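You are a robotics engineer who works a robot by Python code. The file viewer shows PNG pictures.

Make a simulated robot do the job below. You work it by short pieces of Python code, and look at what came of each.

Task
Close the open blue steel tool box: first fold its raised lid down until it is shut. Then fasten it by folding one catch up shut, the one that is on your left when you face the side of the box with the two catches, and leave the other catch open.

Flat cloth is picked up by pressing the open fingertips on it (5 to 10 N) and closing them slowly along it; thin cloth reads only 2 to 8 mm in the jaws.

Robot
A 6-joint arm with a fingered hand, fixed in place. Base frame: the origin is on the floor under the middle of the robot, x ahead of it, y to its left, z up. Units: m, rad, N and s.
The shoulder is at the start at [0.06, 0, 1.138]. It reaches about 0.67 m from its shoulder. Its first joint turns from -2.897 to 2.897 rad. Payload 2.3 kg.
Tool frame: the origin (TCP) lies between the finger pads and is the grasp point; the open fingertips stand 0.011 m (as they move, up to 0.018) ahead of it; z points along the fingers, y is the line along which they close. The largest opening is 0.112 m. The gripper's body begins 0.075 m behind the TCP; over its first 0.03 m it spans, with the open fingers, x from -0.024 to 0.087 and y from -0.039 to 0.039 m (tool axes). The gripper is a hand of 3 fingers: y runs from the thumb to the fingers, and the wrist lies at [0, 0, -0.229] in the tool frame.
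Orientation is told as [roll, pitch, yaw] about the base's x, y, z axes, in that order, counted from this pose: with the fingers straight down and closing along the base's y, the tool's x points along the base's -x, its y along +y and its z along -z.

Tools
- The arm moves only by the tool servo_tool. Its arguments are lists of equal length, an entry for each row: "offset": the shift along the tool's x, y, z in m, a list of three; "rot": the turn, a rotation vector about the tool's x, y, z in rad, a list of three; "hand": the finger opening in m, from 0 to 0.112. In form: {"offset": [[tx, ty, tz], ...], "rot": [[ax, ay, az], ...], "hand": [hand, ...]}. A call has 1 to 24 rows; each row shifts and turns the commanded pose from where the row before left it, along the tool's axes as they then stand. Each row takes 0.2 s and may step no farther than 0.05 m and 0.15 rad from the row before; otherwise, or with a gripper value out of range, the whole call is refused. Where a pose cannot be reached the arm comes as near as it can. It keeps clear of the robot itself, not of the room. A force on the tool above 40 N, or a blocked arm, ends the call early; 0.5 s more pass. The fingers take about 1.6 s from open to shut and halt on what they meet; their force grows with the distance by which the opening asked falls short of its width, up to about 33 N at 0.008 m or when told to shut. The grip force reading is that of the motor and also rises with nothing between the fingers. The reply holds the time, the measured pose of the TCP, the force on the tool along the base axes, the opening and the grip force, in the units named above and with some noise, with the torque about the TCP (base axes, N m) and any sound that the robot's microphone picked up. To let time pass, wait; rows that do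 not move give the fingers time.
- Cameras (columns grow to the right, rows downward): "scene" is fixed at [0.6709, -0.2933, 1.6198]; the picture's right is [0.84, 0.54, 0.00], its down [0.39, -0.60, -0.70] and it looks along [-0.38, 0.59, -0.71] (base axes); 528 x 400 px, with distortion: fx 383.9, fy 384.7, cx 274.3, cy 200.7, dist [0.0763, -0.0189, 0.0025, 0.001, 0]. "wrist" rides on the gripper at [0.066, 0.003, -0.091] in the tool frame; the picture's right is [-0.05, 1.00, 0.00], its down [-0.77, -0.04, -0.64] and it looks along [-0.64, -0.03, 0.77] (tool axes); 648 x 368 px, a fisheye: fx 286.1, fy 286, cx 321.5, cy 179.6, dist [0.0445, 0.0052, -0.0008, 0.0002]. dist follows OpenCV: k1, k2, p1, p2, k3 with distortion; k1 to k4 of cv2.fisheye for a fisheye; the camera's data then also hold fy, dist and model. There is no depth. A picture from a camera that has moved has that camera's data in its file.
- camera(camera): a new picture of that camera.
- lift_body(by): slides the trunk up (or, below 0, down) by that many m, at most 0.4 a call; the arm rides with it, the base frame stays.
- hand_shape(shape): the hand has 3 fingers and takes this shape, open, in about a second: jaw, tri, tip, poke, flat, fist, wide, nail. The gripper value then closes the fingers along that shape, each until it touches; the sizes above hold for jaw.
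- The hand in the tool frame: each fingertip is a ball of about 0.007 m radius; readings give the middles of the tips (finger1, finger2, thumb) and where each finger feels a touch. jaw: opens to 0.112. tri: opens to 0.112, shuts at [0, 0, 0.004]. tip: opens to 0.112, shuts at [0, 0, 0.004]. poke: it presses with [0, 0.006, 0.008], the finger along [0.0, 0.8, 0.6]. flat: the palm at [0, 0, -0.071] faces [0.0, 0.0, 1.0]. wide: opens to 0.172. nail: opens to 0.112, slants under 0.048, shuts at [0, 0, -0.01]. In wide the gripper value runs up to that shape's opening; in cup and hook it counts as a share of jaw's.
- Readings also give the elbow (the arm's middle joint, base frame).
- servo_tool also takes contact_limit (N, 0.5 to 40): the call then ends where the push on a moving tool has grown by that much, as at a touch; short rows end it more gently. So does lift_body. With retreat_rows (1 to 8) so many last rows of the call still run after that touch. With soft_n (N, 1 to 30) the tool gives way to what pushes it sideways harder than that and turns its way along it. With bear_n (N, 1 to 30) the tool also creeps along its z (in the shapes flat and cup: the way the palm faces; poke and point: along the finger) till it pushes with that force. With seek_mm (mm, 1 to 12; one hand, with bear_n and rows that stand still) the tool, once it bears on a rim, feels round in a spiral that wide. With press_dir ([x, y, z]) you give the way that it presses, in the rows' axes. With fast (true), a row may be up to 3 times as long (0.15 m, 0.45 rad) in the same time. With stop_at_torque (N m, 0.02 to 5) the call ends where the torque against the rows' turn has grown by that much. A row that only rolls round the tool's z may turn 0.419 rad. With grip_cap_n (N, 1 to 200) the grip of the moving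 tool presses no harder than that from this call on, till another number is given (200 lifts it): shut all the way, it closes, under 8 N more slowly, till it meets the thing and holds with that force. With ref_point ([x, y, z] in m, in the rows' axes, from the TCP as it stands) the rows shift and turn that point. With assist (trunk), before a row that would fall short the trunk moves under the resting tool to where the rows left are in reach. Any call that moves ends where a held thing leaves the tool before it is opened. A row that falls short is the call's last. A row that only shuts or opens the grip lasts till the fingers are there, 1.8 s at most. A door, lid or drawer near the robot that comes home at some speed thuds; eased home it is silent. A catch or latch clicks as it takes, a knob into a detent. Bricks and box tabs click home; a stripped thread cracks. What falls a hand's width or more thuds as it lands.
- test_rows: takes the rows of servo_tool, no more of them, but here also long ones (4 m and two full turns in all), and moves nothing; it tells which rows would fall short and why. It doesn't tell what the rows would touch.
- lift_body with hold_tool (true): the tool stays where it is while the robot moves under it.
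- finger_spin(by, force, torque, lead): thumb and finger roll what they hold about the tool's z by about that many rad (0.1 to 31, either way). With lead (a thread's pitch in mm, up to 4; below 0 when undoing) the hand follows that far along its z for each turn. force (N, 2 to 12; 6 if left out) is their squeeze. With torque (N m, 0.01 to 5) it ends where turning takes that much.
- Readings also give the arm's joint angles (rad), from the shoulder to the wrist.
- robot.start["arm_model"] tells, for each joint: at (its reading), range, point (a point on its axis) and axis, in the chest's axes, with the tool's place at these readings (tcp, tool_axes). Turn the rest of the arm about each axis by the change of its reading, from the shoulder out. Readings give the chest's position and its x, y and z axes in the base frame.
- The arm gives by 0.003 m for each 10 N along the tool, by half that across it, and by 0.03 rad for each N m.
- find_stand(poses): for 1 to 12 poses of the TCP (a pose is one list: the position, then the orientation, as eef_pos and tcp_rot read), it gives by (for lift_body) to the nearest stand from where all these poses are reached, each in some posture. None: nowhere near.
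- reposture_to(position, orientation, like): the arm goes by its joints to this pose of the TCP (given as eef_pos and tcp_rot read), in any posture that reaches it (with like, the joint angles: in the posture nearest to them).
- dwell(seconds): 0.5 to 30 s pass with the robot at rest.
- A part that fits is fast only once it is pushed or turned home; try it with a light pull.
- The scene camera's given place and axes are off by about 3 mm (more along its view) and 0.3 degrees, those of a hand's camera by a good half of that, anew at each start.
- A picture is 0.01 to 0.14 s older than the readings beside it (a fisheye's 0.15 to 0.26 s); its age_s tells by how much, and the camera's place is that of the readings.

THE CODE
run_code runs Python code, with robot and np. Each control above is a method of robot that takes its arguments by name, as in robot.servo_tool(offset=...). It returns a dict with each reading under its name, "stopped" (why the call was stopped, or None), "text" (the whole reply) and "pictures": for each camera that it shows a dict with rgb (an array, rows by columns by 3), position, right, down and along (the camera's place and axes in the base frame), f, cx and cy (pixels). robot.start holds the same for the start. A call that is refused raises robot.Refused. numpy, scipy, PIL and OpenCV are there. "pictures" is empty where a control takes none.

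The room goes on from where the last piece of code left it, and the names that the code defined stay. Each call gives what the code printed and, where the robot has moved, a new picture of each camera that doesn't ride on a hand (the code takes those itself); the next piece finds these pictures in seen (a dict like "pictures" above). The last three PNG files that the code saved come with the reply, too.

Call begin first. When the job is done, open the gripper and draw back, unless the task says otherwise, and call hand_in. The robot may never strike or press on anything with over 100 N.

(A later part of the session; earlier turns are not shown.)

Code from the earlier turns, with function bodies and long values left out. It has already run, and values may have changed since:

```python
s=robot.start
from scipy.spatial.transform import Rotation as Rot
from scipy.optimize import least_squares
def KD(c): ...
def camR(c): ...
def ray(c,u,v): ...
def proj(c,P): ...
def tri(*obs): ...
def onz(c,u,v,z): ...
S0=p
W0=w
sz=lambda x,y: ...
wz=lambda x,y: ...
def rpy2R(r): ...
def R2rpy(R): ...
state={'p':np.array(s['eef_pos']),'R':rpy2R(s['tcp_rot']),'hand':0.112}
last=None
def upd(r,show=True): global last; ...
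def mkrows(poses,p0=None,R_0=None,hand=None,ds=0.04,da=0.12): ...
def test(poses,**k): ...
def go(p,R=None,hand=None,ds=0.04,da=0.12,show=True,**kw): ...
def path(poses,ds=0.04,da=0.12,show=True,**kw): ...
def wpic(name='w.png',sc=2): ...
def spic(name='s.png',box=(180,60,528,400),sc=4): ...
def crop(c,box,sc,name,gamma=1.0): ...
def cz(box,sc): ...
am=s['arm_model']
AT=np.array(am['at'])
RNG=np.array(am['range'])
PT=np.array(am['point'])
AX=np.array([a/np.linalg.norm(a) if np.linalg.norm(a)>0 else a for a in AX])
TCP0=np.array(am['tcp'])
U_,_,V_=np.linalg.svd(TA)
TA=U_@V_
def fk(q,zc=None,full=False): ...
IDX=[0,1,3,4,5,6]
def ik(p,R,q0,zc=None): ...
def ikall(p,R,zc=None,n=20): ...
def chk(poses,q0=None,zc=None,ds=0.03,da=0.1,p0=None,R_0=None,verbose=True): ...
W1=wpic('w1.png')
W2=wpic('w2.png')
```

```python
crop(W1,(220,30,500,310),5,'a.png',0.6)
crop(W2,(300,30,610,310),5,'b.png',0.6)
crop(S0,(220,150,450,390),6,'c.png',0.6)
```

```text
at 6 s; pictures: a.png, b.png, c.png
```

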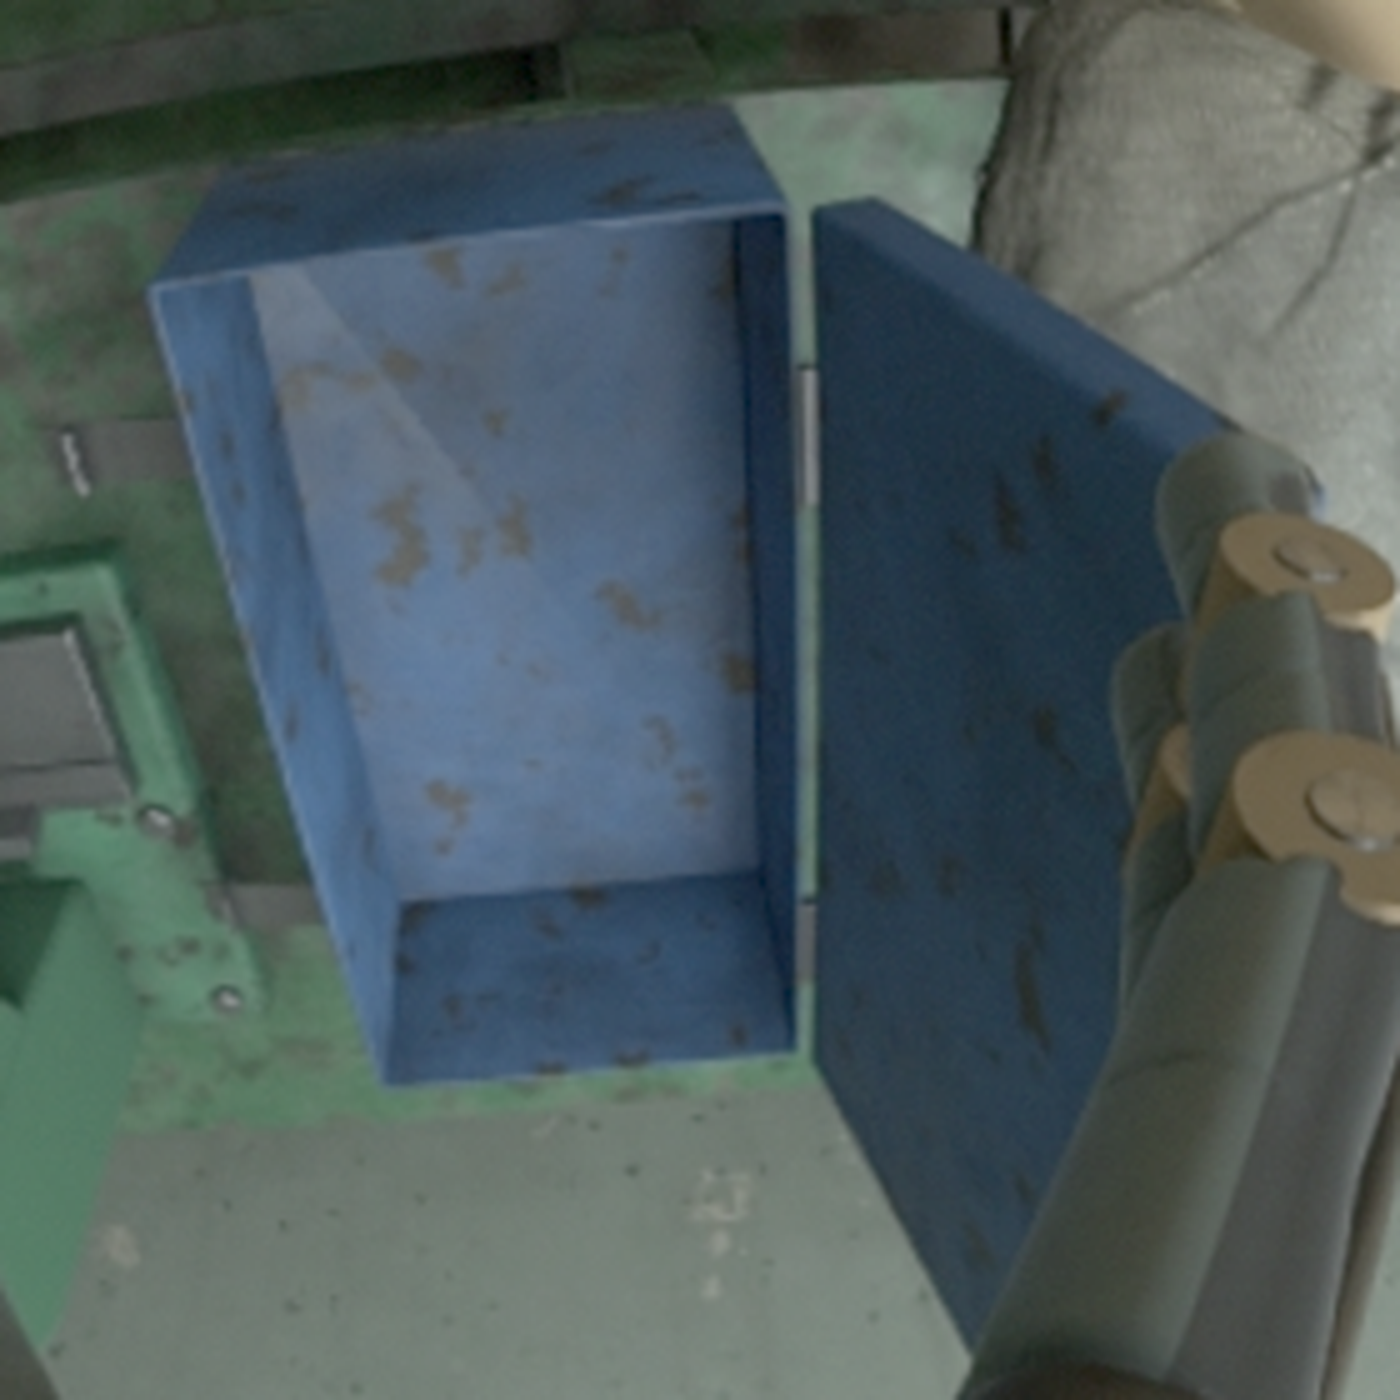

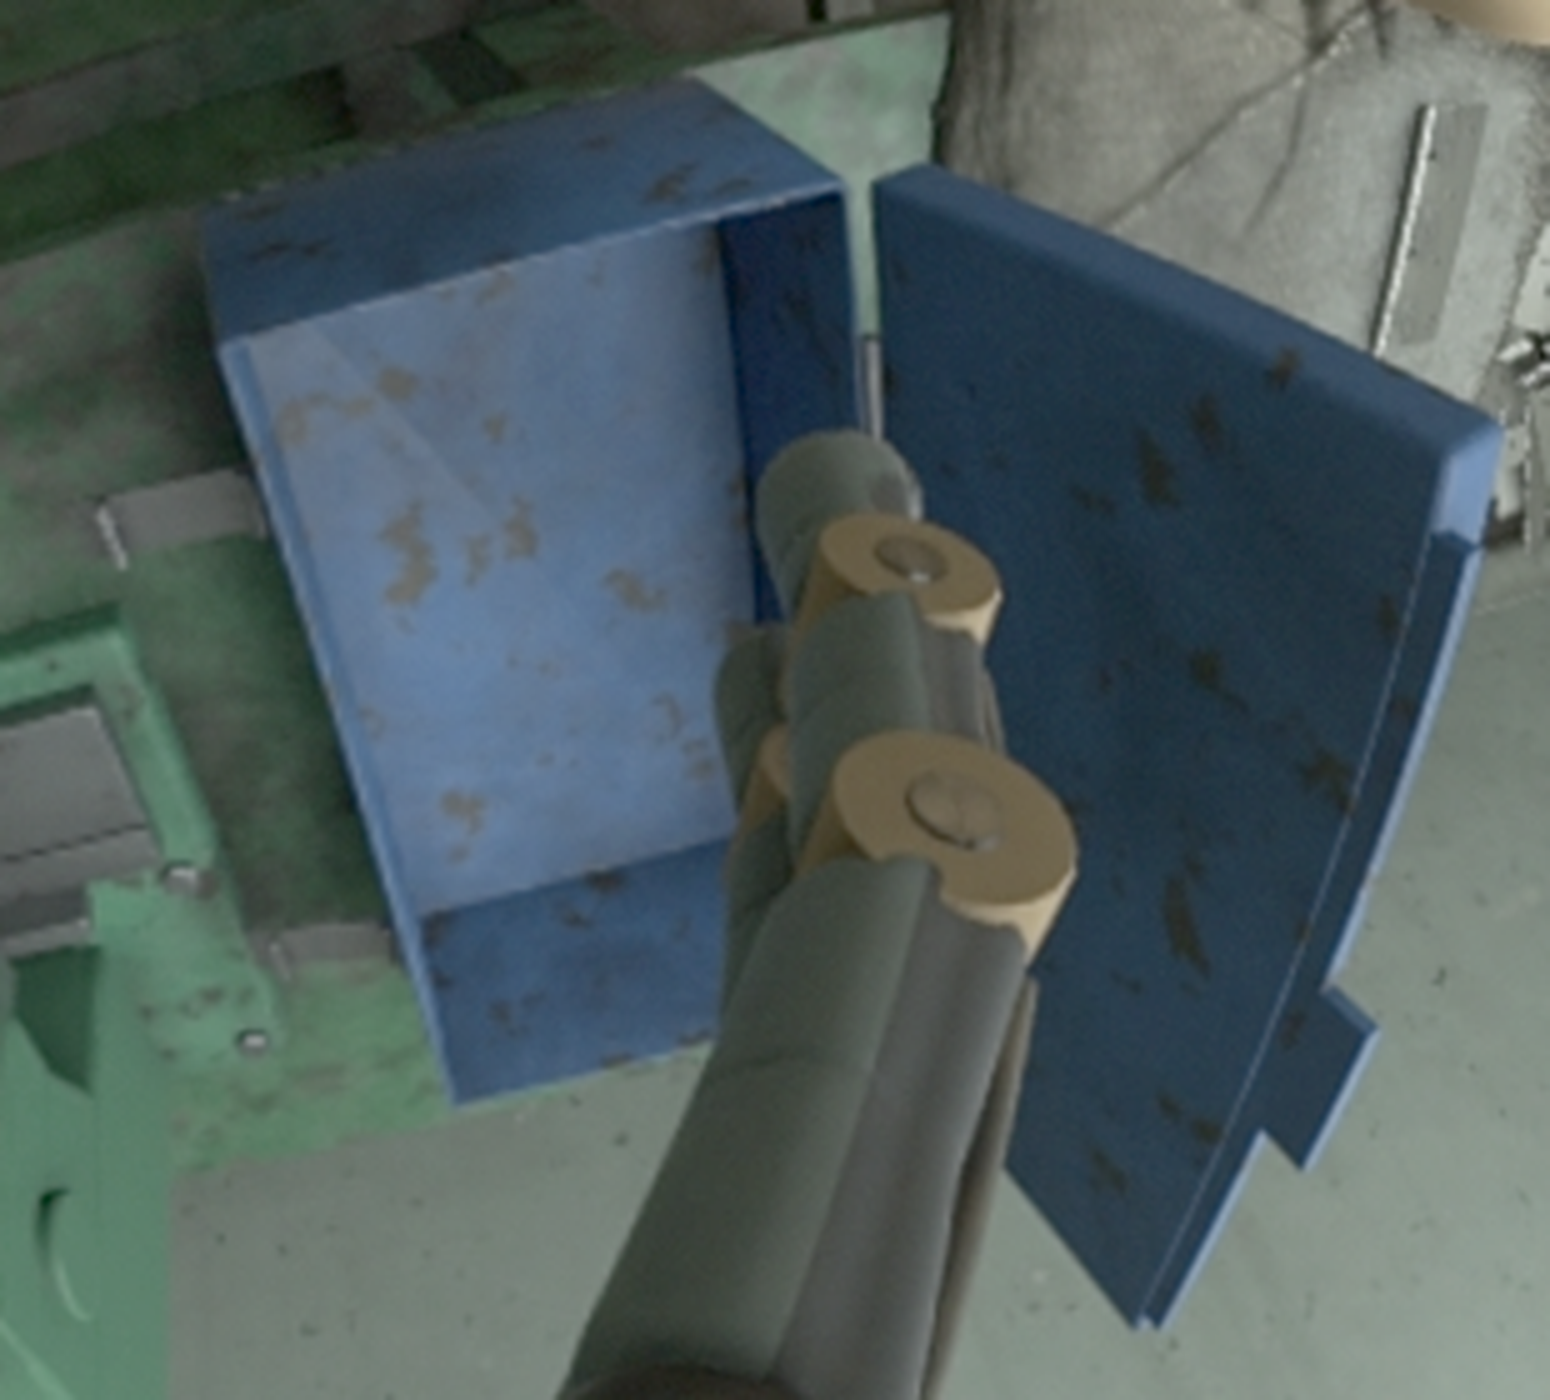

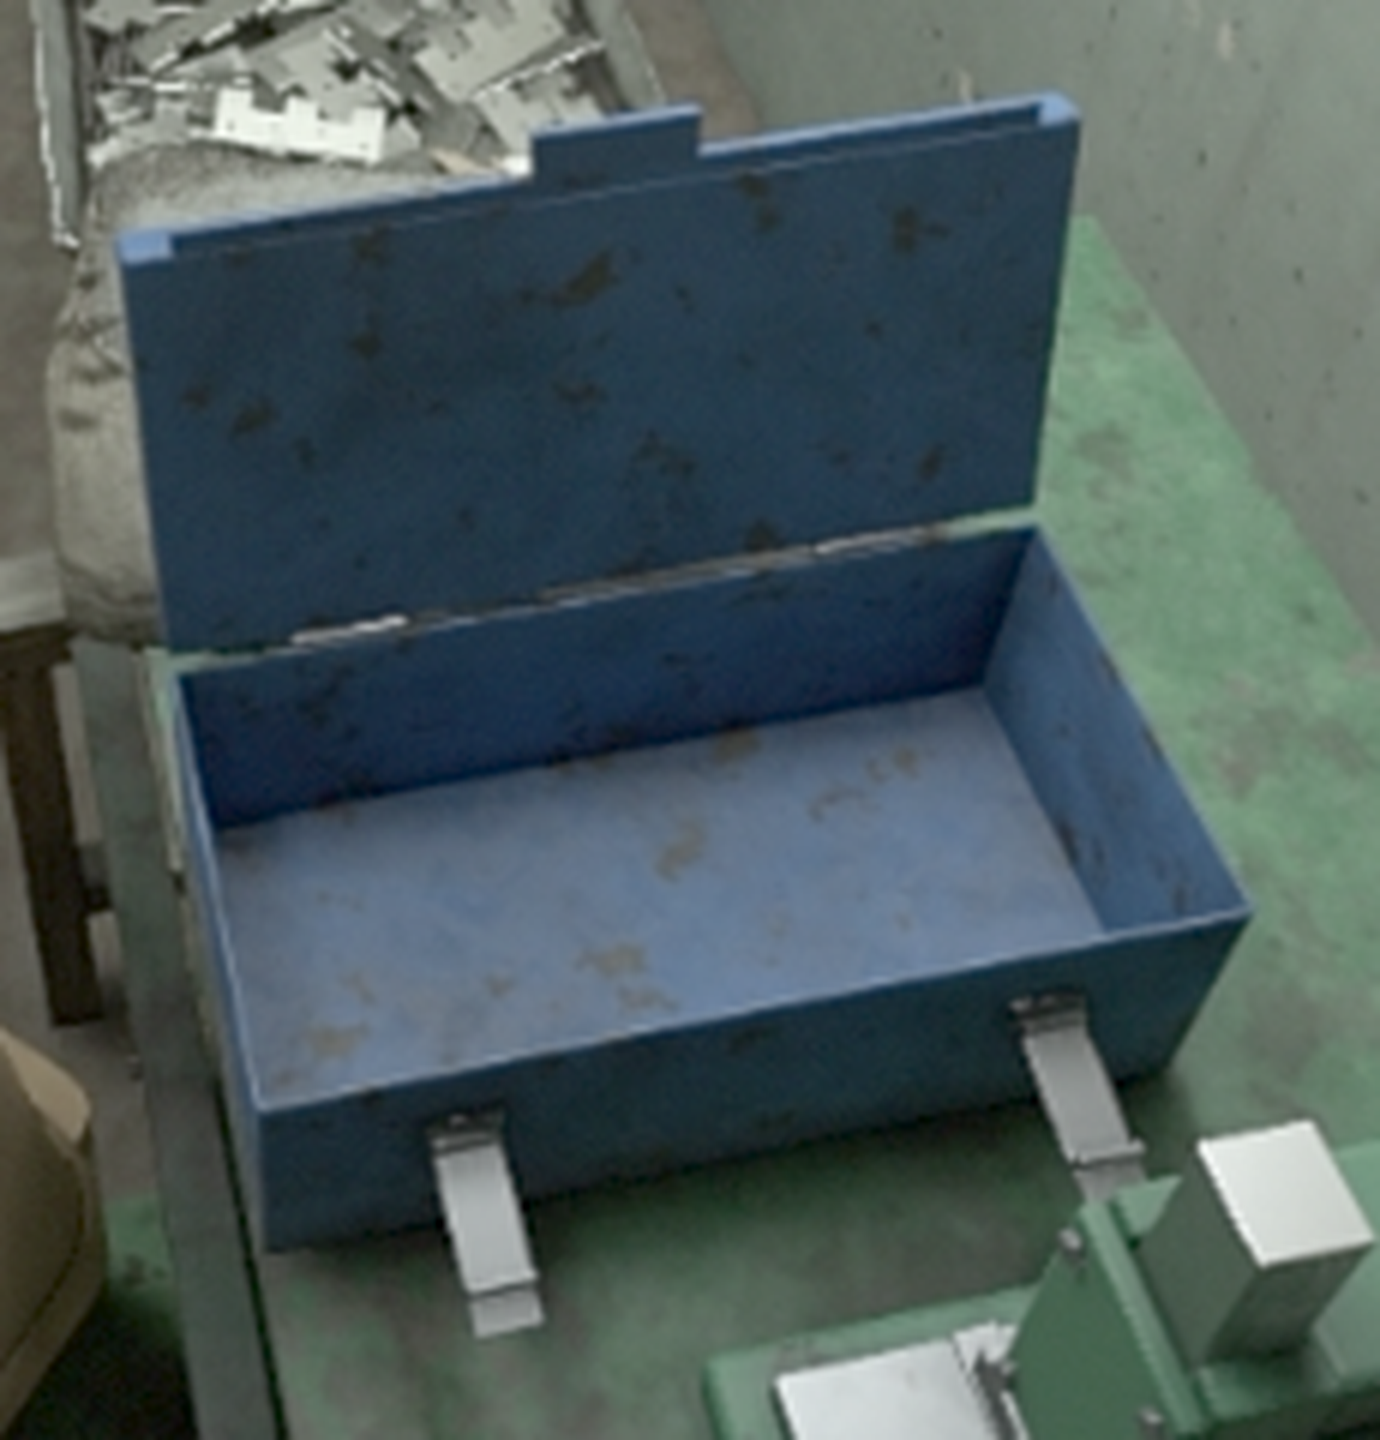

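```python
A=cz((220,30),5);B=cz((300,30),5);C=cz((220,150),6);D=cz((200,30),5)
pts={
'FL':[(W1,*A(150,288)),(W2,*B(218,347)),(S0,*C(259,1111)),(W0,*D(200,541))],
'FR':[(W1,*A(384,1086)),(W2,*B(455,1106)),(S0,*C(1252,912)),(W0,*D(800,946))],
'BL':[(W1,*A(786,206)),(W2,*B(844,182)),(S0,*C(174,675)),(W0,*D(477,222))],
'BR':[(W1,*A(797,1051)),(S0,*C(1037,525))],
'FLbot':[(W1,*A(222,170)),(W2,*B(200,215)),(S0,*C(266,1250))],
'BLbot':[(W1,*A(730,104)),(W2,*B(692,78)),(W0,*D(497,141))],
'lid_hL_in':[(W1,*A(814,211)),(W2,*B(874,183)),(S0,*C(168,652))],
'lid_hL_out':[(W1,*A(876,198)),(W2,*B(928,162))],
'lid_hR_in':[(W1,*A(814,1060)),(S0,*C(1034,503))],
'lidTL_in':[(W2,*B(1446,452)),(S0,*C(124,265)),(W0,*D(553,300))],
'lidTL_out':[(W2,*B(1500,420)),(S0,*C(116,233)),(W0,*D(606,240))],
'lidTR_in':[(W2,*B(1138,1328)),(S0,*C(1079,119))],
'tabL':[(W2,*B(1374,1026)),(S0,*C(534,134)),(W0,*D(998,692))],
'tabR':[(W2,*B(1305,1168)),(S0,*C(699,106)),(W0,*D(1133,810))],
'tabLbase':[(W2,*B(1328,988)),(S0,*C(534,178))],
'hingeL1':[(W1,*A(808,368)),(W2,*B(870,336)),(S0,*C(294,640))],
'hingeR1':[(W1,*A(808,902)),(S0,*C(815,550))],
'catch_hookL':[(W1,*A(66,432)),(W2,*B(100,508)),(S0,*C(468,1292)),(W0,*D(262,645))],
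'catch_hookR':[(W1,*A(86,492)),(W2,*B(124,565)),(S0,*C(538,1280)),(W0,*D(296,667))],
'catch_baseL':[(W2,*B(245,470)),(S0,*C(433,1150))],
'press_plate_corner':[(W1,*A(72,628)),(W2,*B(93,707)),(S0,*C(776,1378)),(W0,*D(392,757))],
'press_base_corner':[(W1,*A(112,565)),(W2,*B(120,627)),(S0,*C(708,1362)),(W0,*D(390,700))],
}
P={}
for k,v in pts.items():
    P[k],e=tri(*v);print(k,P[k],e)
u=P['FR']-P['FL'];print(np.linalg.norm(u),np.degrees(np.arctan2(u[1],u[0])));u2=P['FL']-P['BL'];print(np.linalg.norm(u2),np.degrees(np.arctan2(u2[1],u2[0])))
```

```text
FL [0.4379 0.016  0.7995] [0.0009, 0.0018, 0.0032, 0.0017]
FR [0.7172 0.2949 0.7988] [0.0022, 0.0011, 0.0042, 0.0022]
BL [0.3001 0.1552 0.7992] [0.0024, 0.0013, 0.0035, 0.0017]
BR [0.58   0.4343 0.7999] [0.0033, 0.0033]
FLbot [0.4373 0.0167 0.6772] [0.0023, 0.001, 0.0031]
BLbot [0.3013 0.1539 0.6693] [0.0006, 0.0009, 0.0003]
lid_hL_in [0.2957 0.158  0.8099] [0.0015, 0.0017, 0.0031]
lid_hL_out [0.2807 0.1691 0.8068] [0.0001, 0.0001]
lid_hR_in [0.5751 0.4398 0.8063] [0.0035, 0.0035]
lidTL_in [0.2593 0.1955 0.9914] [0.0018, 0.0027, 0.0022]
lidTL_out [0.2444 0.2099 0.988 ] [0.0025, 0.0035, 0.002]
lidTR_in [0.5391 0.477  0.9929] [0.0016, 0.0016]
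tabL [0.3697 0.3175 1.0199] [0.0017, 0.0038, 0.0023]
tabR [0.418  0.3668 1.021 ] [0.0023, 0.0034, 0.0019]
tabLbase [0.3737 0.3175 1.0013] [0.0014, 0.0014]
hingeL1 [0.3352 0.195  0.8034] [0.0021, 0.0022, 0.0042]
hingeR1 [0.5037 0.3623 0.805 ] [0.0034, 0.0034]
catch_hookL [0.5269 0.019  0.7538] [0.0018, 0.0011, 0.0032, 0.0009]
catch_hookR [0.5448 0.0364 0.753 ] [0.0008, 0.0007, 0.0045, 0.0042]
catch_baseL [0.4908 0.0573 0.757 ] [0.0016, 0.0016]
press_plate_corner [0.6323 0.0668 0.7187] [0.0035, 0.0018, 0.0042, 0.0002]
press_base_corner [0.6072 0.0671 0.6965] [0.0016, 0.0025, 0.0039, 0.0009]
0.39475854957691564 44.954110650198274
0.1958216982891044 -45.299928194556735
at 6 s; pictures: none, as the robot has not moved
```

```python
O=np.array([0.4379,0.016,0.]); yw=np.radians(44.85)
U=np.array([np.cos(yw),np.sin(yw),0]);N=np.array([np.sin(yw),-np.cos(yw),0]);Z=np.array([0,0,1.])
def bx(a,b,z): return O+a*U+b*N+z*Z
def tobx(p): d=np.array(p)-O; return np.array([d@U,d@N,d[2]])
HB,HZ=-0.199,0.804
def lidax(th): t=np.radians(th); return np.cos(t)*N+np.sin(t)*Z, -np.sin(t)*N+np.cos(t)*Z
def lid(a,r,h,th): er,en=lidax(th); return bx(a,HB,HZ)+r*er+h*en
def tolid(p,th): er,en=lidax(th); d=np.array(p)-bx(0,HB,HZ); return np.array([d@U,d@er,d@en])
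for k in P: print(k,tobx(P[k]),tolid(P[k],106) if 'lid' in k or 'tab' in k else '')
er,en=lidax(106)
for px in [(898,378),(1115,600),(845,440),(1065,648)]:
    o,d=ray(W0,*D(*px))
    for r_ in [0.09,0.1,0.11]:
        t=((lid(0,r_,0,106)-o)@er)/(d@er); print(px,tolid(o+t*d,106))
def Rlid(th,beta,gam=0):
    er,en=lidax(th);b=np.radians(beta);g=np.radians(gam)
    z=np.cos(b)*U-np.sin(b)*en; x=np.sin(b)*U+np.cos(b)*en; y=np.cross(z,x)
    return np.stack([x,y,z],1)@Rot.from_rotvec([g,0,0]).as_matrix()
for zc in [1.1,1.0,0.9]:
    print('zc',zc)
    for q in ikall(lid(0.14,0.1,0.05,106),Rlid(106,20),zc):
        print(' start',q)
        chk([(lid(0.14,0.1,0.05,t),Rlid(t,20)) for t in [80,50,25,0]],q0=q,zc=zc)
```

```text
FL [-0.     -0.      0.7995] 
FR [ 0.3947 -0.0007  0.7988] 
BL [ 0.0005 -0.1958  0.7992] 
BR [ 0.3957 -0.1964  0.7999] 
FLbot [ 0.0001 -0.0009  0.6772] 
BLbot [ 0.0004 -0.1941  0.6693] 
lid_hL_in [-0.0007 -0.201   0.8099] [-0.0007  0.0062  0.0003]
lid_hL_out [-0.0035 -0.2194  0.8068] [-0.0035  0.0083  0.0188]
lid_hR_in [ 0.3961 -0.2037  0.8063] [0.3961 0.0035 0.0039]
lidTL_in [-0.     -0.2532  0.9914] [-0.      0.1951  0.0004]
lidTL_out [-0.0004 -0.2739  0.988 ] [-0.0004  0.1975  0.0213]
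lidTR_in [ 0.3969 -0.2554  0.9929] [0.3969 0.1972 0.0021]
tabL [ 0.1643 -0.2619  1.0199] [0.1643 0.2249 0.0009]
tabR [ 0.2333 -0.2627  1.021 ] [0.2333 0.2261 0.0015]
tabLbase [ 0.1671 -0.259   1.0013] [0.1671 0.2062 0.0033]
hingeL1 [ 0.0534 -0.1994  0.8034] 
hingeR1 [ 0.2909 -0.1991  0.805 ] 
catch_hookL [0.0652 0.0606 0.7538] 
catch_hookR [0.0901 0.0609 0.753 ] 
catch_baseL [0.0666 0.008  0.757 ] 
press_plate_corner [0.1737 0.1011 0.7187] 
press_base_corner [0.156  0.0831 0.6965] 
(898, 378) [0.1344 0.09   0.0564]
(898, 378) [0.1298 0.1    0.0554]
(898, 378) [0.1251 0.11   0.0545]
(1115, 600) [0.2719 0.09   0.0554]
(1115, 600) [0.2643 0.1    0.0544]
(1115, 600) [0.2568 0.11   0.0535]
(845, 440) [0.1351 0.09   0.027 ]
(845, 440) [0.1305 0.1    0.0266]
(845, 440) [0.1258 0.11   0.0263]
(1065, 648) [0.2698 0.09   0.0272]
(1065, 648) [0.2622 0.1    0.0268]
(1065, 648) [0.2547 0.11   0.0265]
zc 1.1
 start [-1.2129  1.5372  0.      1.7649  1.5779 -2.2277  0.6424]
[0.374 0.278 0.911] q [-1.03  1.28  0.    2.08  1.31 -2.09  0.99] err 0.0000 maxstep 0.08
[0.415 0.237 0.913] q [-0.67  1.11  0.    2.23  0.75 -1.87  1.29] err 0.0000 maxstep 0.11
[0.446 0.207 0.892] q [-0.36  1.11  0.    2.14  0.22 -1.62  1.56] err 0.0000 maxstep 0.11
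[0.467 0.185 0.854] q [-0.13  1.25  0.    1.88 -0.24 -1.44  1.99] err 0.0000 maxstep 0.10
zc 1.0
 start [-1.2136  1.0977  0.      2.1459  1.5293 -2.1604  0.5591]
[0.374 0.278 0.911] q [-1.03  0.81  0.    2.35  1.18 -1.85  0.76] err 0.0000 maxstep 0.08
[0.415 0.237 0.913] q [-0.67  0.61  0.    2.43  0.6  -1.49  1.08] err 0.0000 maxstep 0.11
[0.446 0.207 0.892] q [-0.36  0.64  0.    2.34  0.07 -1.29  1.52] err 0.0000 maxstep 0.11
[0.467 0.185 0.854] q [-0.13  0.82  0.    2.13 -0.36 -1.26  2.05] err 0.0000 maxstep 0.11
zc 0.9
 start [-1.2142  0.6313  0.      2.334   1.3573 -1.8648  0.2056]
[0.374 0.278 0.911] q [-1.03  0.33  0.    2.41  1.05 -1.4   0.32] err 0.0000 maxstep 0.10
[0.415 0.237 0.913] q [-0.67  0.15  0.    2.4   0.47 -0.9   0.77] err 0.0000 maxstep 0.12
[0.446 0.207 0.892] q [-0.36  0.22  0.    2.31 -0.22 -0.78  1.56] err 0.0000 maxstep 0.17
[0.467 0.185 0.854] q [-0.13  0.42  0.    2.16 -0.64 -0.95  2.27] err 0.0000 maxstep 0.16
at 6 s; pictures: none, as the robot has not moved
```

```python
ps=[([0.3,0.05,1.16],rpy2R([0,0,0.5])),([0.25,0.22,1.16],rpy2R([0,0,0.4])),([0.2,0.32,1.13],rpy2R([0,0,0.3]))]
q,e=chk(ps)
print(test(ps))
if e<0.002:
    path(ps); robot.dwell(seconds=0.5); W3=wpic('w.png')
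```

```text
[0.3  0.05 1.16] q [-0.21  0.02  0.    1.59 -0.59  1.86 -2.45] err 0.0000 maxstep 0.10
[0.25 0.22 1.16] q [-0.86  0.23  0.    1.32 -0.63  1.94 -1.74] err 0.0000 maxstep 0.14
[0.2  0.32 1.13] q [-1.16  0.52  0.    1.01 -0.64  1.96 -1.35] err 0.0000 maxstep 0.12
every row is in reach
fingertips at the last pose, as now bent (base frame): [[0.172, 0.377, 1.125], [0.191, 0.383, 1.125], [0.218, 0.26, 1.126]]
t 9.0 p [0.2, 0.3189, 1.131] rot [-0.007, -0.005, 0.302] F [0.8, 0.3, -0.5] T [-0.02, 0.02, 0.01] w 0.1119 ff 0.1 q [-1.157, 0.504, 0.0, 1.037, -0.642, 1.953, -1.351] stop None {}
at 9 s; pictures: scene, w.png
```

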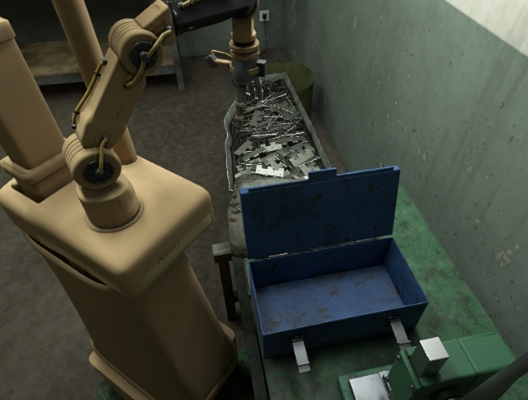

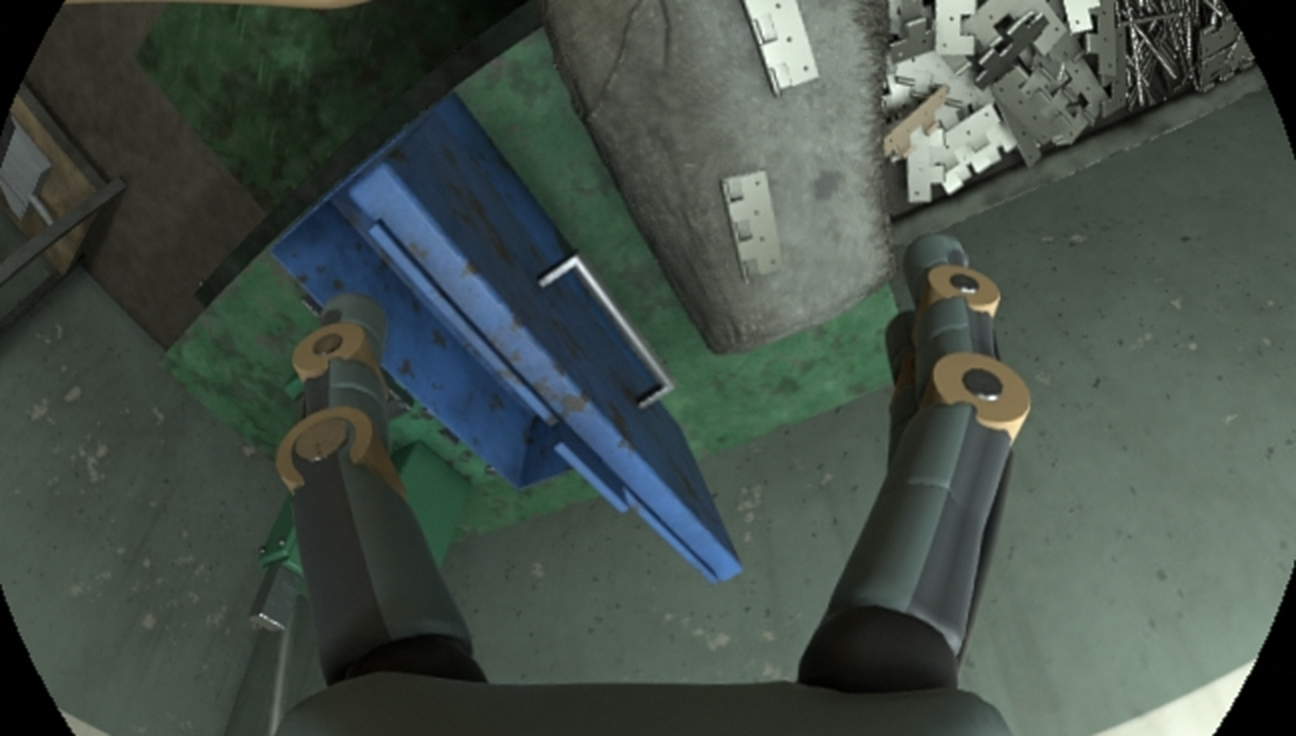

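```python
crop(W3,(220,0,460,220),6,'a.png',0.7)
crop(W0,(320,0,520,180),7,'b.png',0.7)
for n,a,b in [('hL',(577,260),(759,211)),('hR',(671,387),(846,299)),('hinge plate corner',(765,171),(871,117)),('hinge plate corner2',(779,268),(901,192)),('hp3',(818,77),(891,33)),('stone corner',(718,352),(860,281))]:
    p_,e=tri((W3,*wz(*a)),(W0,*wz(*b)));print(n,p_,e,tobx(p_),tolid(p_,106))
```

```text
hL [0.3401 0.3094 0.8706] [0.0009, 0.0009] [ 0.1376 -0.277   0.8706] [0.1376 0.0855 0.0566]
hR [0.4355 0.4056 0.8751] [0.0012, 0.0012] [ 0.273  -0.2779  0.8751] [0.273  0.0901 0.0562]
hinge plate corner [0.2856 0.4562 0.7366] [0.0005, 0.0005] [ 0.2025 -0.4195  0.7366] [ 0.2025 -0.004   0.2305]
hinge plate corner2 [0.3683 0.4994 0.7539] [0.0001, 0.0001] [ 0.2916 -0.3918  0.7539] [0.2916 0.0049 0.1991]
hp3 [0.1927 0.4754 0.7201] [0.001, 0.001] [ 0.1502 -0.4987  0.7201] [0.1502 0.0019 0.3112]
stone corner [0.5458 0.5072 0.666 ] [0.0014, 0.0014] [ 0.4229 -0.2721  0.666 ] [ 0.4229 -0.1125  0.1083]
at 9 s; pictures: a.png, b.png
```

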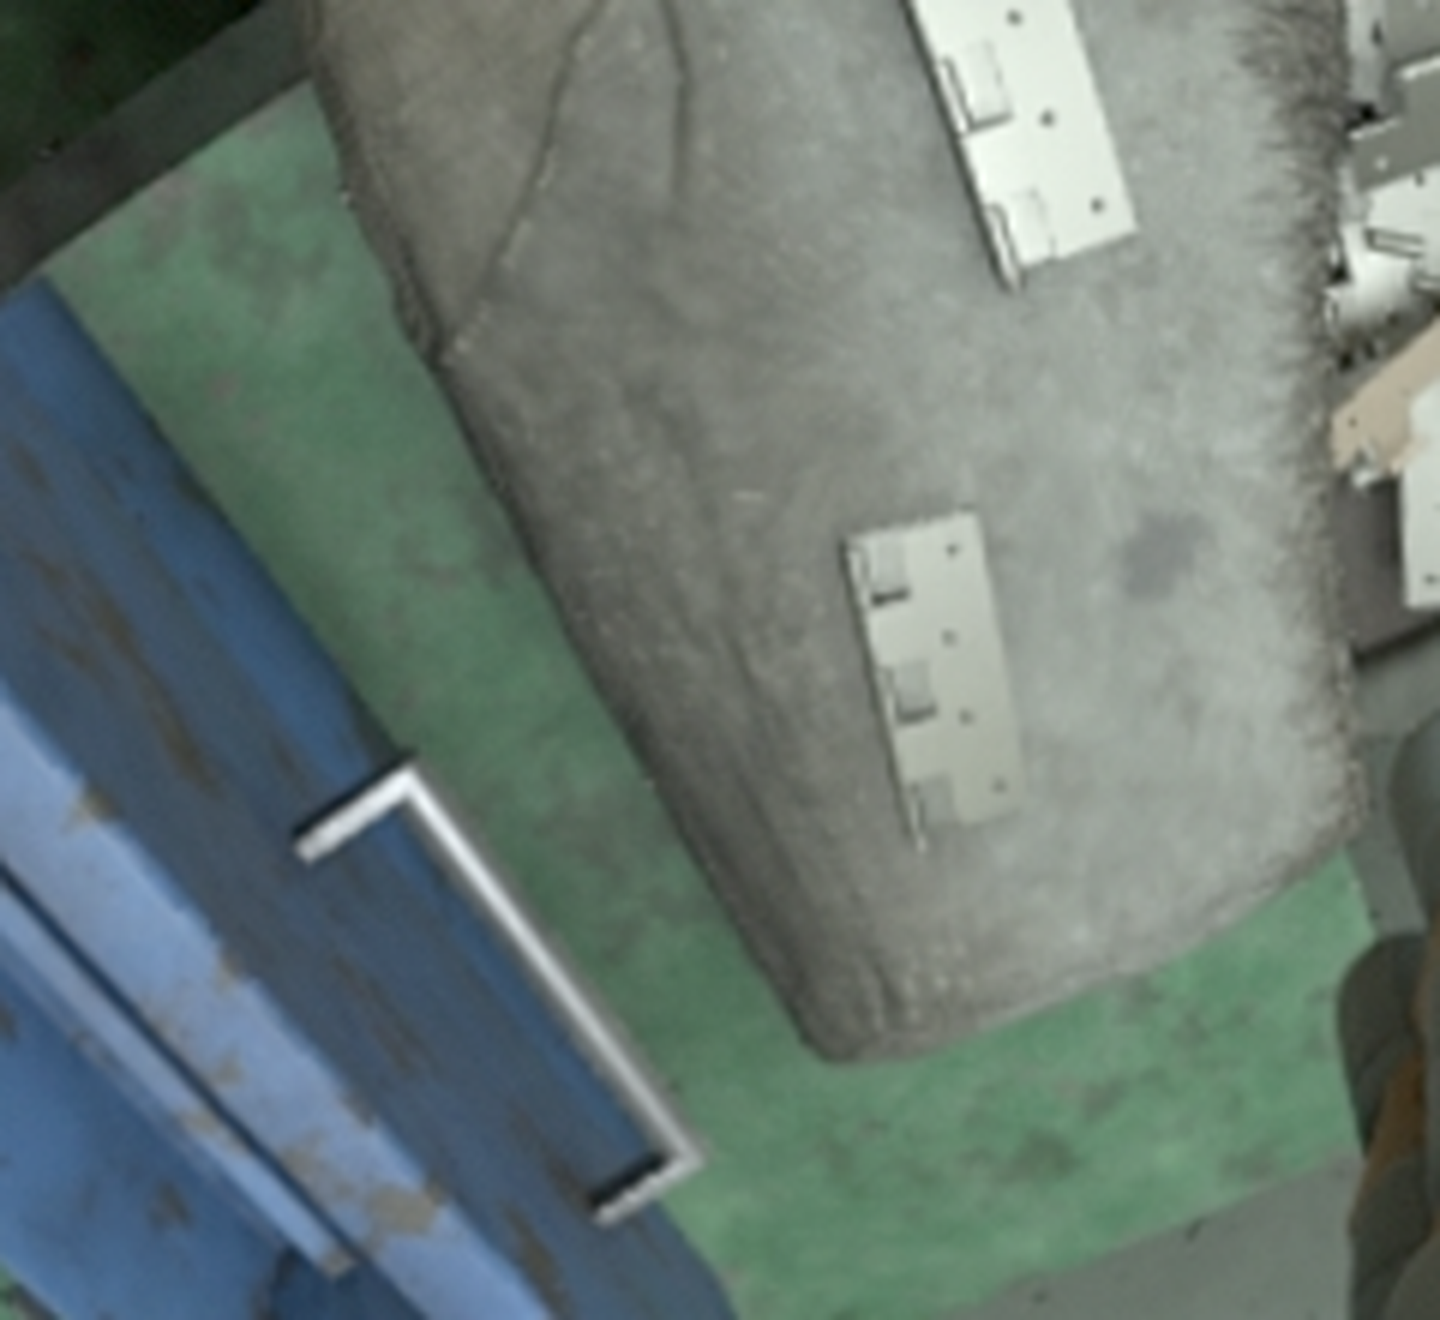

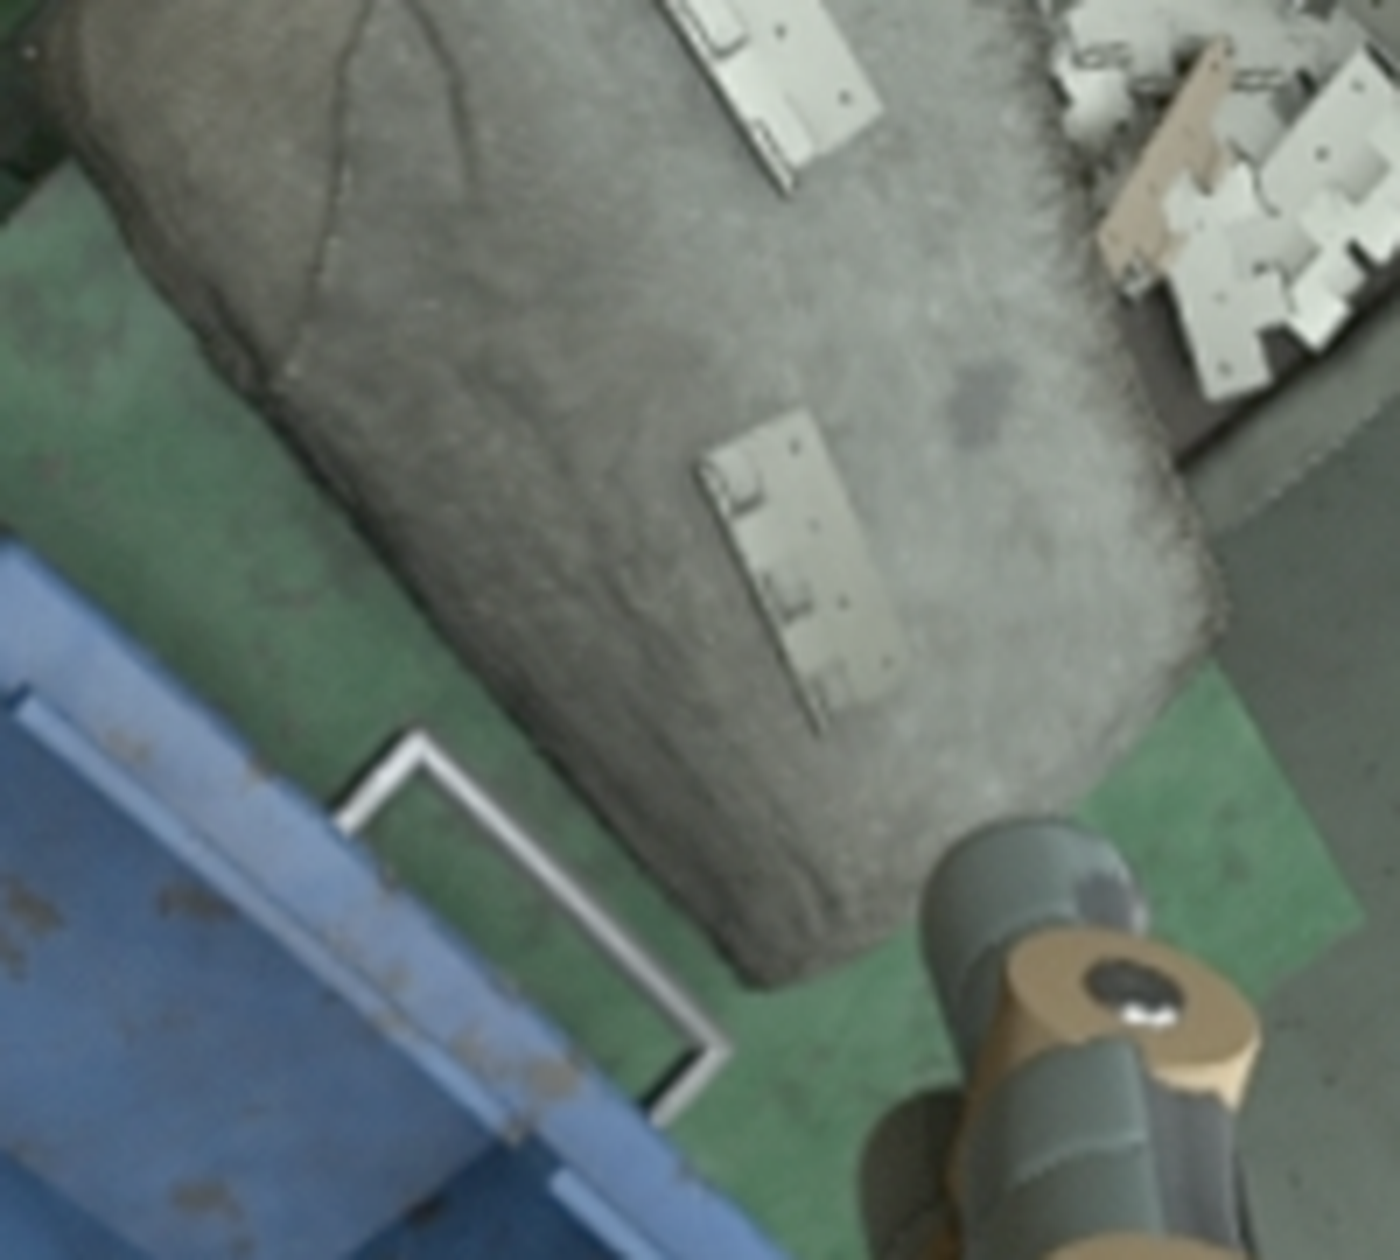

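```python
for beta in [30,40]:
  for zc in [1.0,0.95]:
    print('beta',beta,'zc',zc)
    for q in ikall(lid(0.138,0.1,0.048,106),Rlid(106,beta),zc):
        print(' start',q)
        chk([(lid(0.138,0.1,0.048,t),Rlid(t,beta)) for t in [80,50,25,0]],q0=q,zc=zc)
BETA=35
Rg=Rlid(106,BETA);pg=lid(0.138,0.1,0.048,106);ppre=pg-0.07*Rg[:,2]
print(ppre,R2rpy(Rg))
qs=ikall(ppre+[0,0,0.2],Rg,1.138);print(qs)
qn=np.array(last['joint angles'])
for qq in qs:
  for t in np.linspace(0,1,9):
    p_,R_=fk(qn+(qq-qn)*t);print(np.round(t,2),p_,tobx(p_),R_[:,2])
```

```text
beta 30 zc 1.0
 start [-1.3105  1.1507  0.      1.9823 -2.8303  2.1085  2.1668]
[0.374 0.276 0.911] q [-1.16  0.8   0.    2.25 -2.76  1.71  2.69] err 0.0000 maxstep 0.11
[0.415 0.235 0.911] q [-0.93  0.47  0.    2.24 -2.52  1.02  3.  ] err 0.0371 maxstep 0.18
[0.445 0.205 0.89 ] q [-0.56  0.39  0.    1.99 -1.99  0.13  3.  ] err 0.0666 maxstep 0.18
[0.466 0.184 0.852] q [-0.16  0.7   0.    2.1  -0.55 -0.92  2.09] err 0.0000 maxstep 1.96
 start [-1.3104  1.151   0.      1.9825  1.7554 -2.1088  0.4698]
[0.374 0.276 0.911] q [-1.16  0.8   0.    2.25  1.42 -1.71  0.6 ] err 0.0000 maxstep 0.09
[0.415 0.235 0.911] q [-0.8   0.52  0.    2.38  0.82 -1.21  0.85] err 0.0000 maxstep 0.12
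[0.445 0.205 0.89 ] q [-0.44  0.51  0.    2.32  0.11 -0.92  1.36] err 0.0000 maxstep 0.16
[0.466 0.184 0.852] q [-0.16  0.7   0.    2.1  -0.55 -0.92  2.09] err 0.0000 maxstep 0.15
beta 30 zc 0.95
 start [-1.3108  0.9334  0.      2.1064 -2.7981  2.0358  2.1273]
[0.374 0.276 0.911] q [-1.16  0.57  0.    2.3  -2.67  1.57  2.61] err 0.0000 maxstep 0.10
[0.415 0.235 0.911] q [-0.88  0.28  0.    2.28 -2.51  0.88  3.  ] err 0.0214 maxstep 0.16
[0.445 0.205 0.89 ] q [-0.53  0.24  0.    2.03 -1.97  0.07  3.  ] err 0.0484 maxstep 0.17
[0.466 0.184 0.852] q [-0.16  0.51  0.    2.11 -0.74 -0.78  2.25] err 0.0000 maxstep 1.79
 start [-1.3107  0.9338  0.      2.1066  1.706  -2.0361  0.3486]
[0.374 0.276 0.911] q [-1.16  0.58  0.    2.3   1.39 -1.57  0.4 ] err 0.0000 maxstep 0.10
[0.415 0.235 0.911] q [-0.8   0.3   0.    2.37  0.83 -0.97  0.62] err 0.0000 maxstep 0.12
[0.445 0.205 0.89 ] q [-0.44  0.31  0.    2.29 -0.   -0.66  1.34] err 0.0000 maxstep 0.20
[0.466 0.184 0.852] q [-0.16  0.51  0.    2.11 -0.74 -0.78  2.25] err 0.0000 maxstep 0.19
beta 40 zc 1.0
 start [-1.3645  1.2239  0.      1.7563 -2.6211  2.0983  2.0525]
[0.374 0.276 0.911] q [-1.24  0.82  0.    2.07 -2.44  1.63  2.56] err 0.0000 maxstep 0.12
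[0.415 0.235 0.911] q [-0.93  0.48  0.    2.21 -2.41  0.97  3.  ] err 0.0092 maxstep 0.15
[0.445 0.205 0.89 ] q [-0.58  0.4   0.    2.01 -1.99  0.2   3.  ] err 0.0353 maxstep 0.16
[0.466 0.184 0.852] q [-0.21  0.62  0.    2.01 -0.89 -0.58  2.3 ] err 0.0370 maxstep 1.68
 start [-1.3645  1.2243  0.      1.7564  1.9528 -2.0983  0.3436]
[0.374 0.276 0.911] q [-1.24  0.82  0.    2.07  1.67 -1.63  0.39] err 0.0000 maxstep 0.10
[0.415 0.235 0.911] q [-0.9   0.49  0.    2.26  1.14 -1.    0.5 ] err 0.0000 maxstep 0.12
[0.445 0.205 0.89 ] q [-0.52  0.44  0.    2.21  0.29 -0.53  1.07] err 0.0000 maxstep 0.23
[0.466 0.184 0.852] q [-0.21  0.62  0.    2.01 -0.89 -0.58  2.3 ] err 0.0000 maxstep 0.27
beta 40 zc 0.95
 start [-1.3647  1.0194  0.      1.887  -2.608   2.0612  2.0033]
[0.374 0.276 0.911] q [-1.24  0.62  0.    2.11 -2.38  1.55  2.43] err 0.0000 maxstep 0.11
[0.415 0.235 0.911] q [-0.9   0.3   0.    2.22 -2.31  0.85  2.9 ] err 0.0000 maxstep 0.13
[0.445 0.205 0.89 ] q [-0.55  0.26  0.    2.06 -1.98  0.14  3.  ] err 0.0172 maxstep 0.15
[0.466 0.184 0.852] q [-0.21  0.46  0.    1.98 -1.25 -0.5   2.67] err 0.0189 maxstep 1.31
 start [-1.3647  1.0197  0.      1.8872  1.924  -2.0613  0.2525]
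[0.374 0.276 0.911] q [-1.24  0.62  0.    2.11  1.68 -1.55  0.21] err 0.0000 maxstep 0.11
[0.415 0.235 0.911] q [-0.9   0.3   0.    2.22  1.28 -0.85  0.2 ] err 0.0000 maxstep 0.13
[0.445 0.205 0.89 ] q [-0.52  0.27  0.    2.16  0.35 -0.28  0.87] err 0.0000 maxstep 0.34
[0.466 0.184 0.852] q [-0.21  0.46  0.    1.98 -1.25 -0.5   2.67] err 0.0000 maxstep 0.50
[0.2755 0.2936 0.8758] [ 1.7338 -0.2278 -1.4176]
[array([-1.5972,  0.9474,  0.    ,  2.1118, -2.4793,  2.1256,  2.0948]), array([-1.5972,  0.9477,  0.    ,  2.112 ,  2.1263, -2.1256,  0.4177])]
0.0 [0.201  0.3176 1.1308] [ 0.0448 -0.3809  1.1308] [ 0.0037  0.0001 -1.    ]
0.12 [0.2183 0.2772 1.0929] [ 0.0285 -0.34    1.0929] [ 0.1365 -0.2623 -0.9553]
0.25 [0.2378 0.24   1.0733] [ 0.0161 -0.3     1.0733] [ 0.2973 -0.4743 -0.8287]
0.38 [0.2587 0.2133 1.069 ] [ 0.0121 -0.2662  1.069 ] [ 0.4766 -0.6031 -0.6396]
0.5 [0.2785 0.2018 1.0748] [ 0.0181 -0.2441  1.0748] [ 0.6573 -0.6275 -0.4174]
0.62 [0.2936 0.2074 1.0842] [ 0.0327 -0.2375  1.0842] [ 0.8171 -0.542  -0.1962]
0.75 [0.3    0.2283 1.0905] [ 0.0519 -0.2478  1.0905] [ 0.9337 -0.358  -0.0097]
0.88 [0.2945 0.2594 1.0885] [ 0.07   -0.2737  1.0885] [ 0.9882 -0.1023  0.1143]
1.0 [0.2755 0.2936 1.0747] [ 0.0807 -0.3113  1.0747] [0.9696 0.1868 0.1581]
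0.0 [0.201  0.3176 1.1308] [ 0.0448 -0.3809  1.1308] [ 0.0037  0.0001 -1.    ]
0.12 [0.1785 0.3877 1.0885] [ 0.0783 -0.4465  1.0885] [-0.0372  0.2212 -0.9745]
0.25 [0.1524 0.4547 1.0611] [ 0.107  -0.5123  1.0611] [-0.0758  0.4642 -0.8825]
0.38 [0.1473 0.5031 1.0444] [ 0.1375 -0.5503  1.0444] [-0.0105  0.6641 -0.7476]
0.5 [0.1735 0.5187 1.0282] [ 0.1671 -0.5428  1.0282] [ 0.198   0.7579 -0.6216]
0.62 [0.2203 0.4912 1.0115] [ 0.1809 -0.4904  1.0115] [ 0.4967  0.6989 -0.5146]
0.75 [0.2645 0.4256 1.0077] [ 0.166  -0.4127  1.0077] [ 0.7788  0.5049 -0.3723]
0.88 [0.2855 0.3479 1.0308] [ 0.126  -0.3428  1.0308] [ 0.9486  0.2846 -0.1382]
1.0 [0.2755 0.2936 1.0747] [ 0.0807 -0.3113  1.0747] [0.9696 0.1868 0.1581]
at 9 s; pictures: none, as the robot has not moved
```

```python
go(state['p']+[0,0,0.04],hand=0.05)
pt_=ppre+[0,0,0.25]
ql,e=ik(pt_,Rg,qs[1],last['chest position'][2]);print(ql,e,last['chest position'])
r=robot.reposture_to(position=pt_.tolist(),orientation=R2rpy(Rg).tolist(),like=ql.tolist());upd(r);print(r['text'])
W4=wpic('w.png')
```

```text
t 10.3 p [0.1997, 0.3204, 1.1707] rot [0.0, -0.006, 0.301] F [0.9, -0.5, -0.7] T [-0.02, -0.02, -0.03] w 0.0826 ff 0.2 q [-1.155, 0.602, 0.0, 0.67, -0.895, 2.374, -1.609] stop None {}
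[-1.5974  0.7255  0.      2.1897  2.0839 -2.0845  0.2507] 4.453927647630705e-11 [-0.0005, 0.0019, 1.1369]
Traceback (most recent call last):
  File "code13", line 5, in <module>
    r=robot.reposture_to(position=pt_.tolist(),orientation=R2rpy(Rg).tolist(),like=ql.tolist());upd(r);print(r['text'])
Refused: it found no way there; nothing moved
at 10 s; pictures: scene
```

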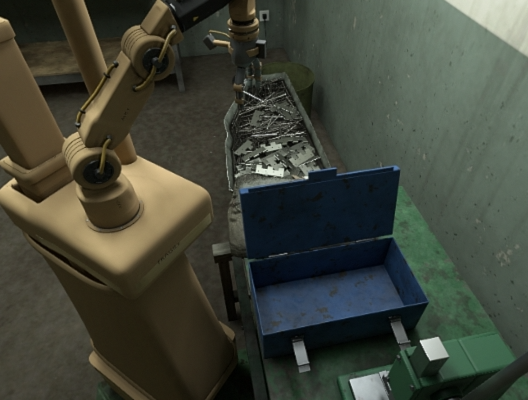

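```python
qn=np.array(last['joint angles'])
def jmove(q):
    p_,R_=fk(q)
    r=robot.reposture_to(position=p_.tolist(),orientation=R2rpy(R_).tolist(),like=list(map(float,q)));upd(r);return r
for t in np.linspace(0,1,11):
    qq=qn+(ql-qn)*t;p_,R_=fk(qq);print(np.round(t,2),np.round(qq,2),p_,tobx(p_),R_[:,2])
```

```text
0.0 [-1.16  0.6   0.    0.67 -0.9   2.37 -1.61] [0.202  0.3184 1.1711] [ 0.046  -0.3808  1.1711] [ 0.0043  0.0052 -1.    ]
0.1 [-1.2   0.61  0.    0.82 -0.6   1.93 -1.42] [0.1961 0.3652 1.1383] [ 0.0748 -0.4181  1.1383] [ 0.018   0.1254 -0.9919]
0.2 [-1.24  0.63  0.    0.97 -0.3   1.48 -1.24] [0.1741 0.4223 1.1118] [ 0.0995 -0.4741  1.1118] [-0.0247  0.3142 -0.949 ]
0.3 [-1.29  0.64  0.    1.13 -0.    1.04 -1.05] [0.1487 0.4768 1.097 ] [ 0.12   -0.5306  1.097 ] [-0.0709  0.518  -0.8524]
0.4 [-1.33  0.65  0.    1.28  0.3   0.59 -0.87] [0.1371 0.5192 1.0914] [ 0.1416 -0.5688  1.0914] [-0.0488  0.6956 -0.7167]
0.5 [-1.38  0.66  0.    1.43  0.59  0.14 -0.68] [0.1498 0.5406 1.0869] [ 0.1657 -0.5751  1.0869] [ 0.0836  0.8093 -0.5814]
0.6 [-1.42  0.68  0.    1.58  0.89 -0.3  -0.49] [0.1846 0.5327 1.0778] [ 0.1848 -0.545   1.0778] [ 0.3138  0.8219 -0.4753]
0.7 [-1.46  0.69  0.    1.73  1.19 -0.75 -0.31] [0.2286 0.4919 1.0677] [ 0.1872 -0.485   1.0677] [ 0.582   0.7154 -0.3867]
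0.8 [-1.51  0.7   0.    1.89  1.49 -1.19 -0.12] [0.2654 0.4248 1.0679] [ 0.166  -0.4115  1.0679] [ 0.8127  0.5169 -0.269 ]
0.9 [-1.55  0.71  0.    2.04  1.79 -1.64  0.06] [0.2823 0.3506 1.0882] [ 0.1257 -0.347   1.0882] [ 0.9482  0.3067 -0.0827]
1.0 [-1.6   0.73  0.    2.19  2.08 -2.08  0.25] [0.2755 0.2936 1.1258] [ 0.0807 -0.3113  1.1258] [0.9696 0.1868 0.1581]
at 10 s; pictures: none, as the robot has not moved
```

```python
for t in [0.2,0.4,0.6,0.8,1.0]:
    qq=qn+(ql-qn)*t
    r=jmove(qq)
    if r['stopped'] or np.abs(np.array(r['joint angles'])-qq).max()>0.3: print('deviation');break
W4=wpic('w.png')
```

```text
t 12.3 p [0.1733, 0.4233, 1.1112] rot [0.296, -0.121, 0.436] F [-0.3, 0.2, 0.0] T [0.0, -0.01, 0.0] w 0.0495 ff 0.0 q [-1.239, 0.607, 0.0, 1.004, -0.293, 1.466, -1.236] stop None {}
t 13.7 p [0.1367, 0.5189, 1.0907] rot [0.765, -0.063, 0.139] F [0.0, -0.1, 0.1] T [0.02, 0.02, 0.0] w 0.0495 ff 0.0 q [-1.325, 0.639, 0.0, 1.295, 0.316, 0.592, -0.89] stop None {}
t 15.2 p [0.1838, 0.5324, 1.0786] rot [1.076, 0.114, -0.426] F [0.1, 0.0, 1.1] T [0.01, -0.02, 0.01] w 0.0495 ff 0.1 q [-1.415, 0.663, 0.0, 1.604, 0.838, -0.311, -0.435] stop None {}
t 16.6 p [0.2666, 0.4253, 1.0676] rot [1.298, 0.073, -1.024] F [1.3, 1.1, 0.3] T [-0.01, -0.02, -0.02] w 0.0495 ff 0.0 q [-1.503, 0.693, 0.0, 1.901, 1.477, -1.194, -0.108] stop None {}
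t 18.1 p [0.2755, 0.2941, 1.1269] rot [1.732, -0.231, -1.417] F [-0.1, 0.9, 0.6] T [0.0, 0.01, 0.02] w 0.0495 ff 0.1 q [-1.592, 0.719, 0.0, 2.201, 2.075, -2.08, 0.257] stop None {}
at 18 s; pictures: scene, w.png
```

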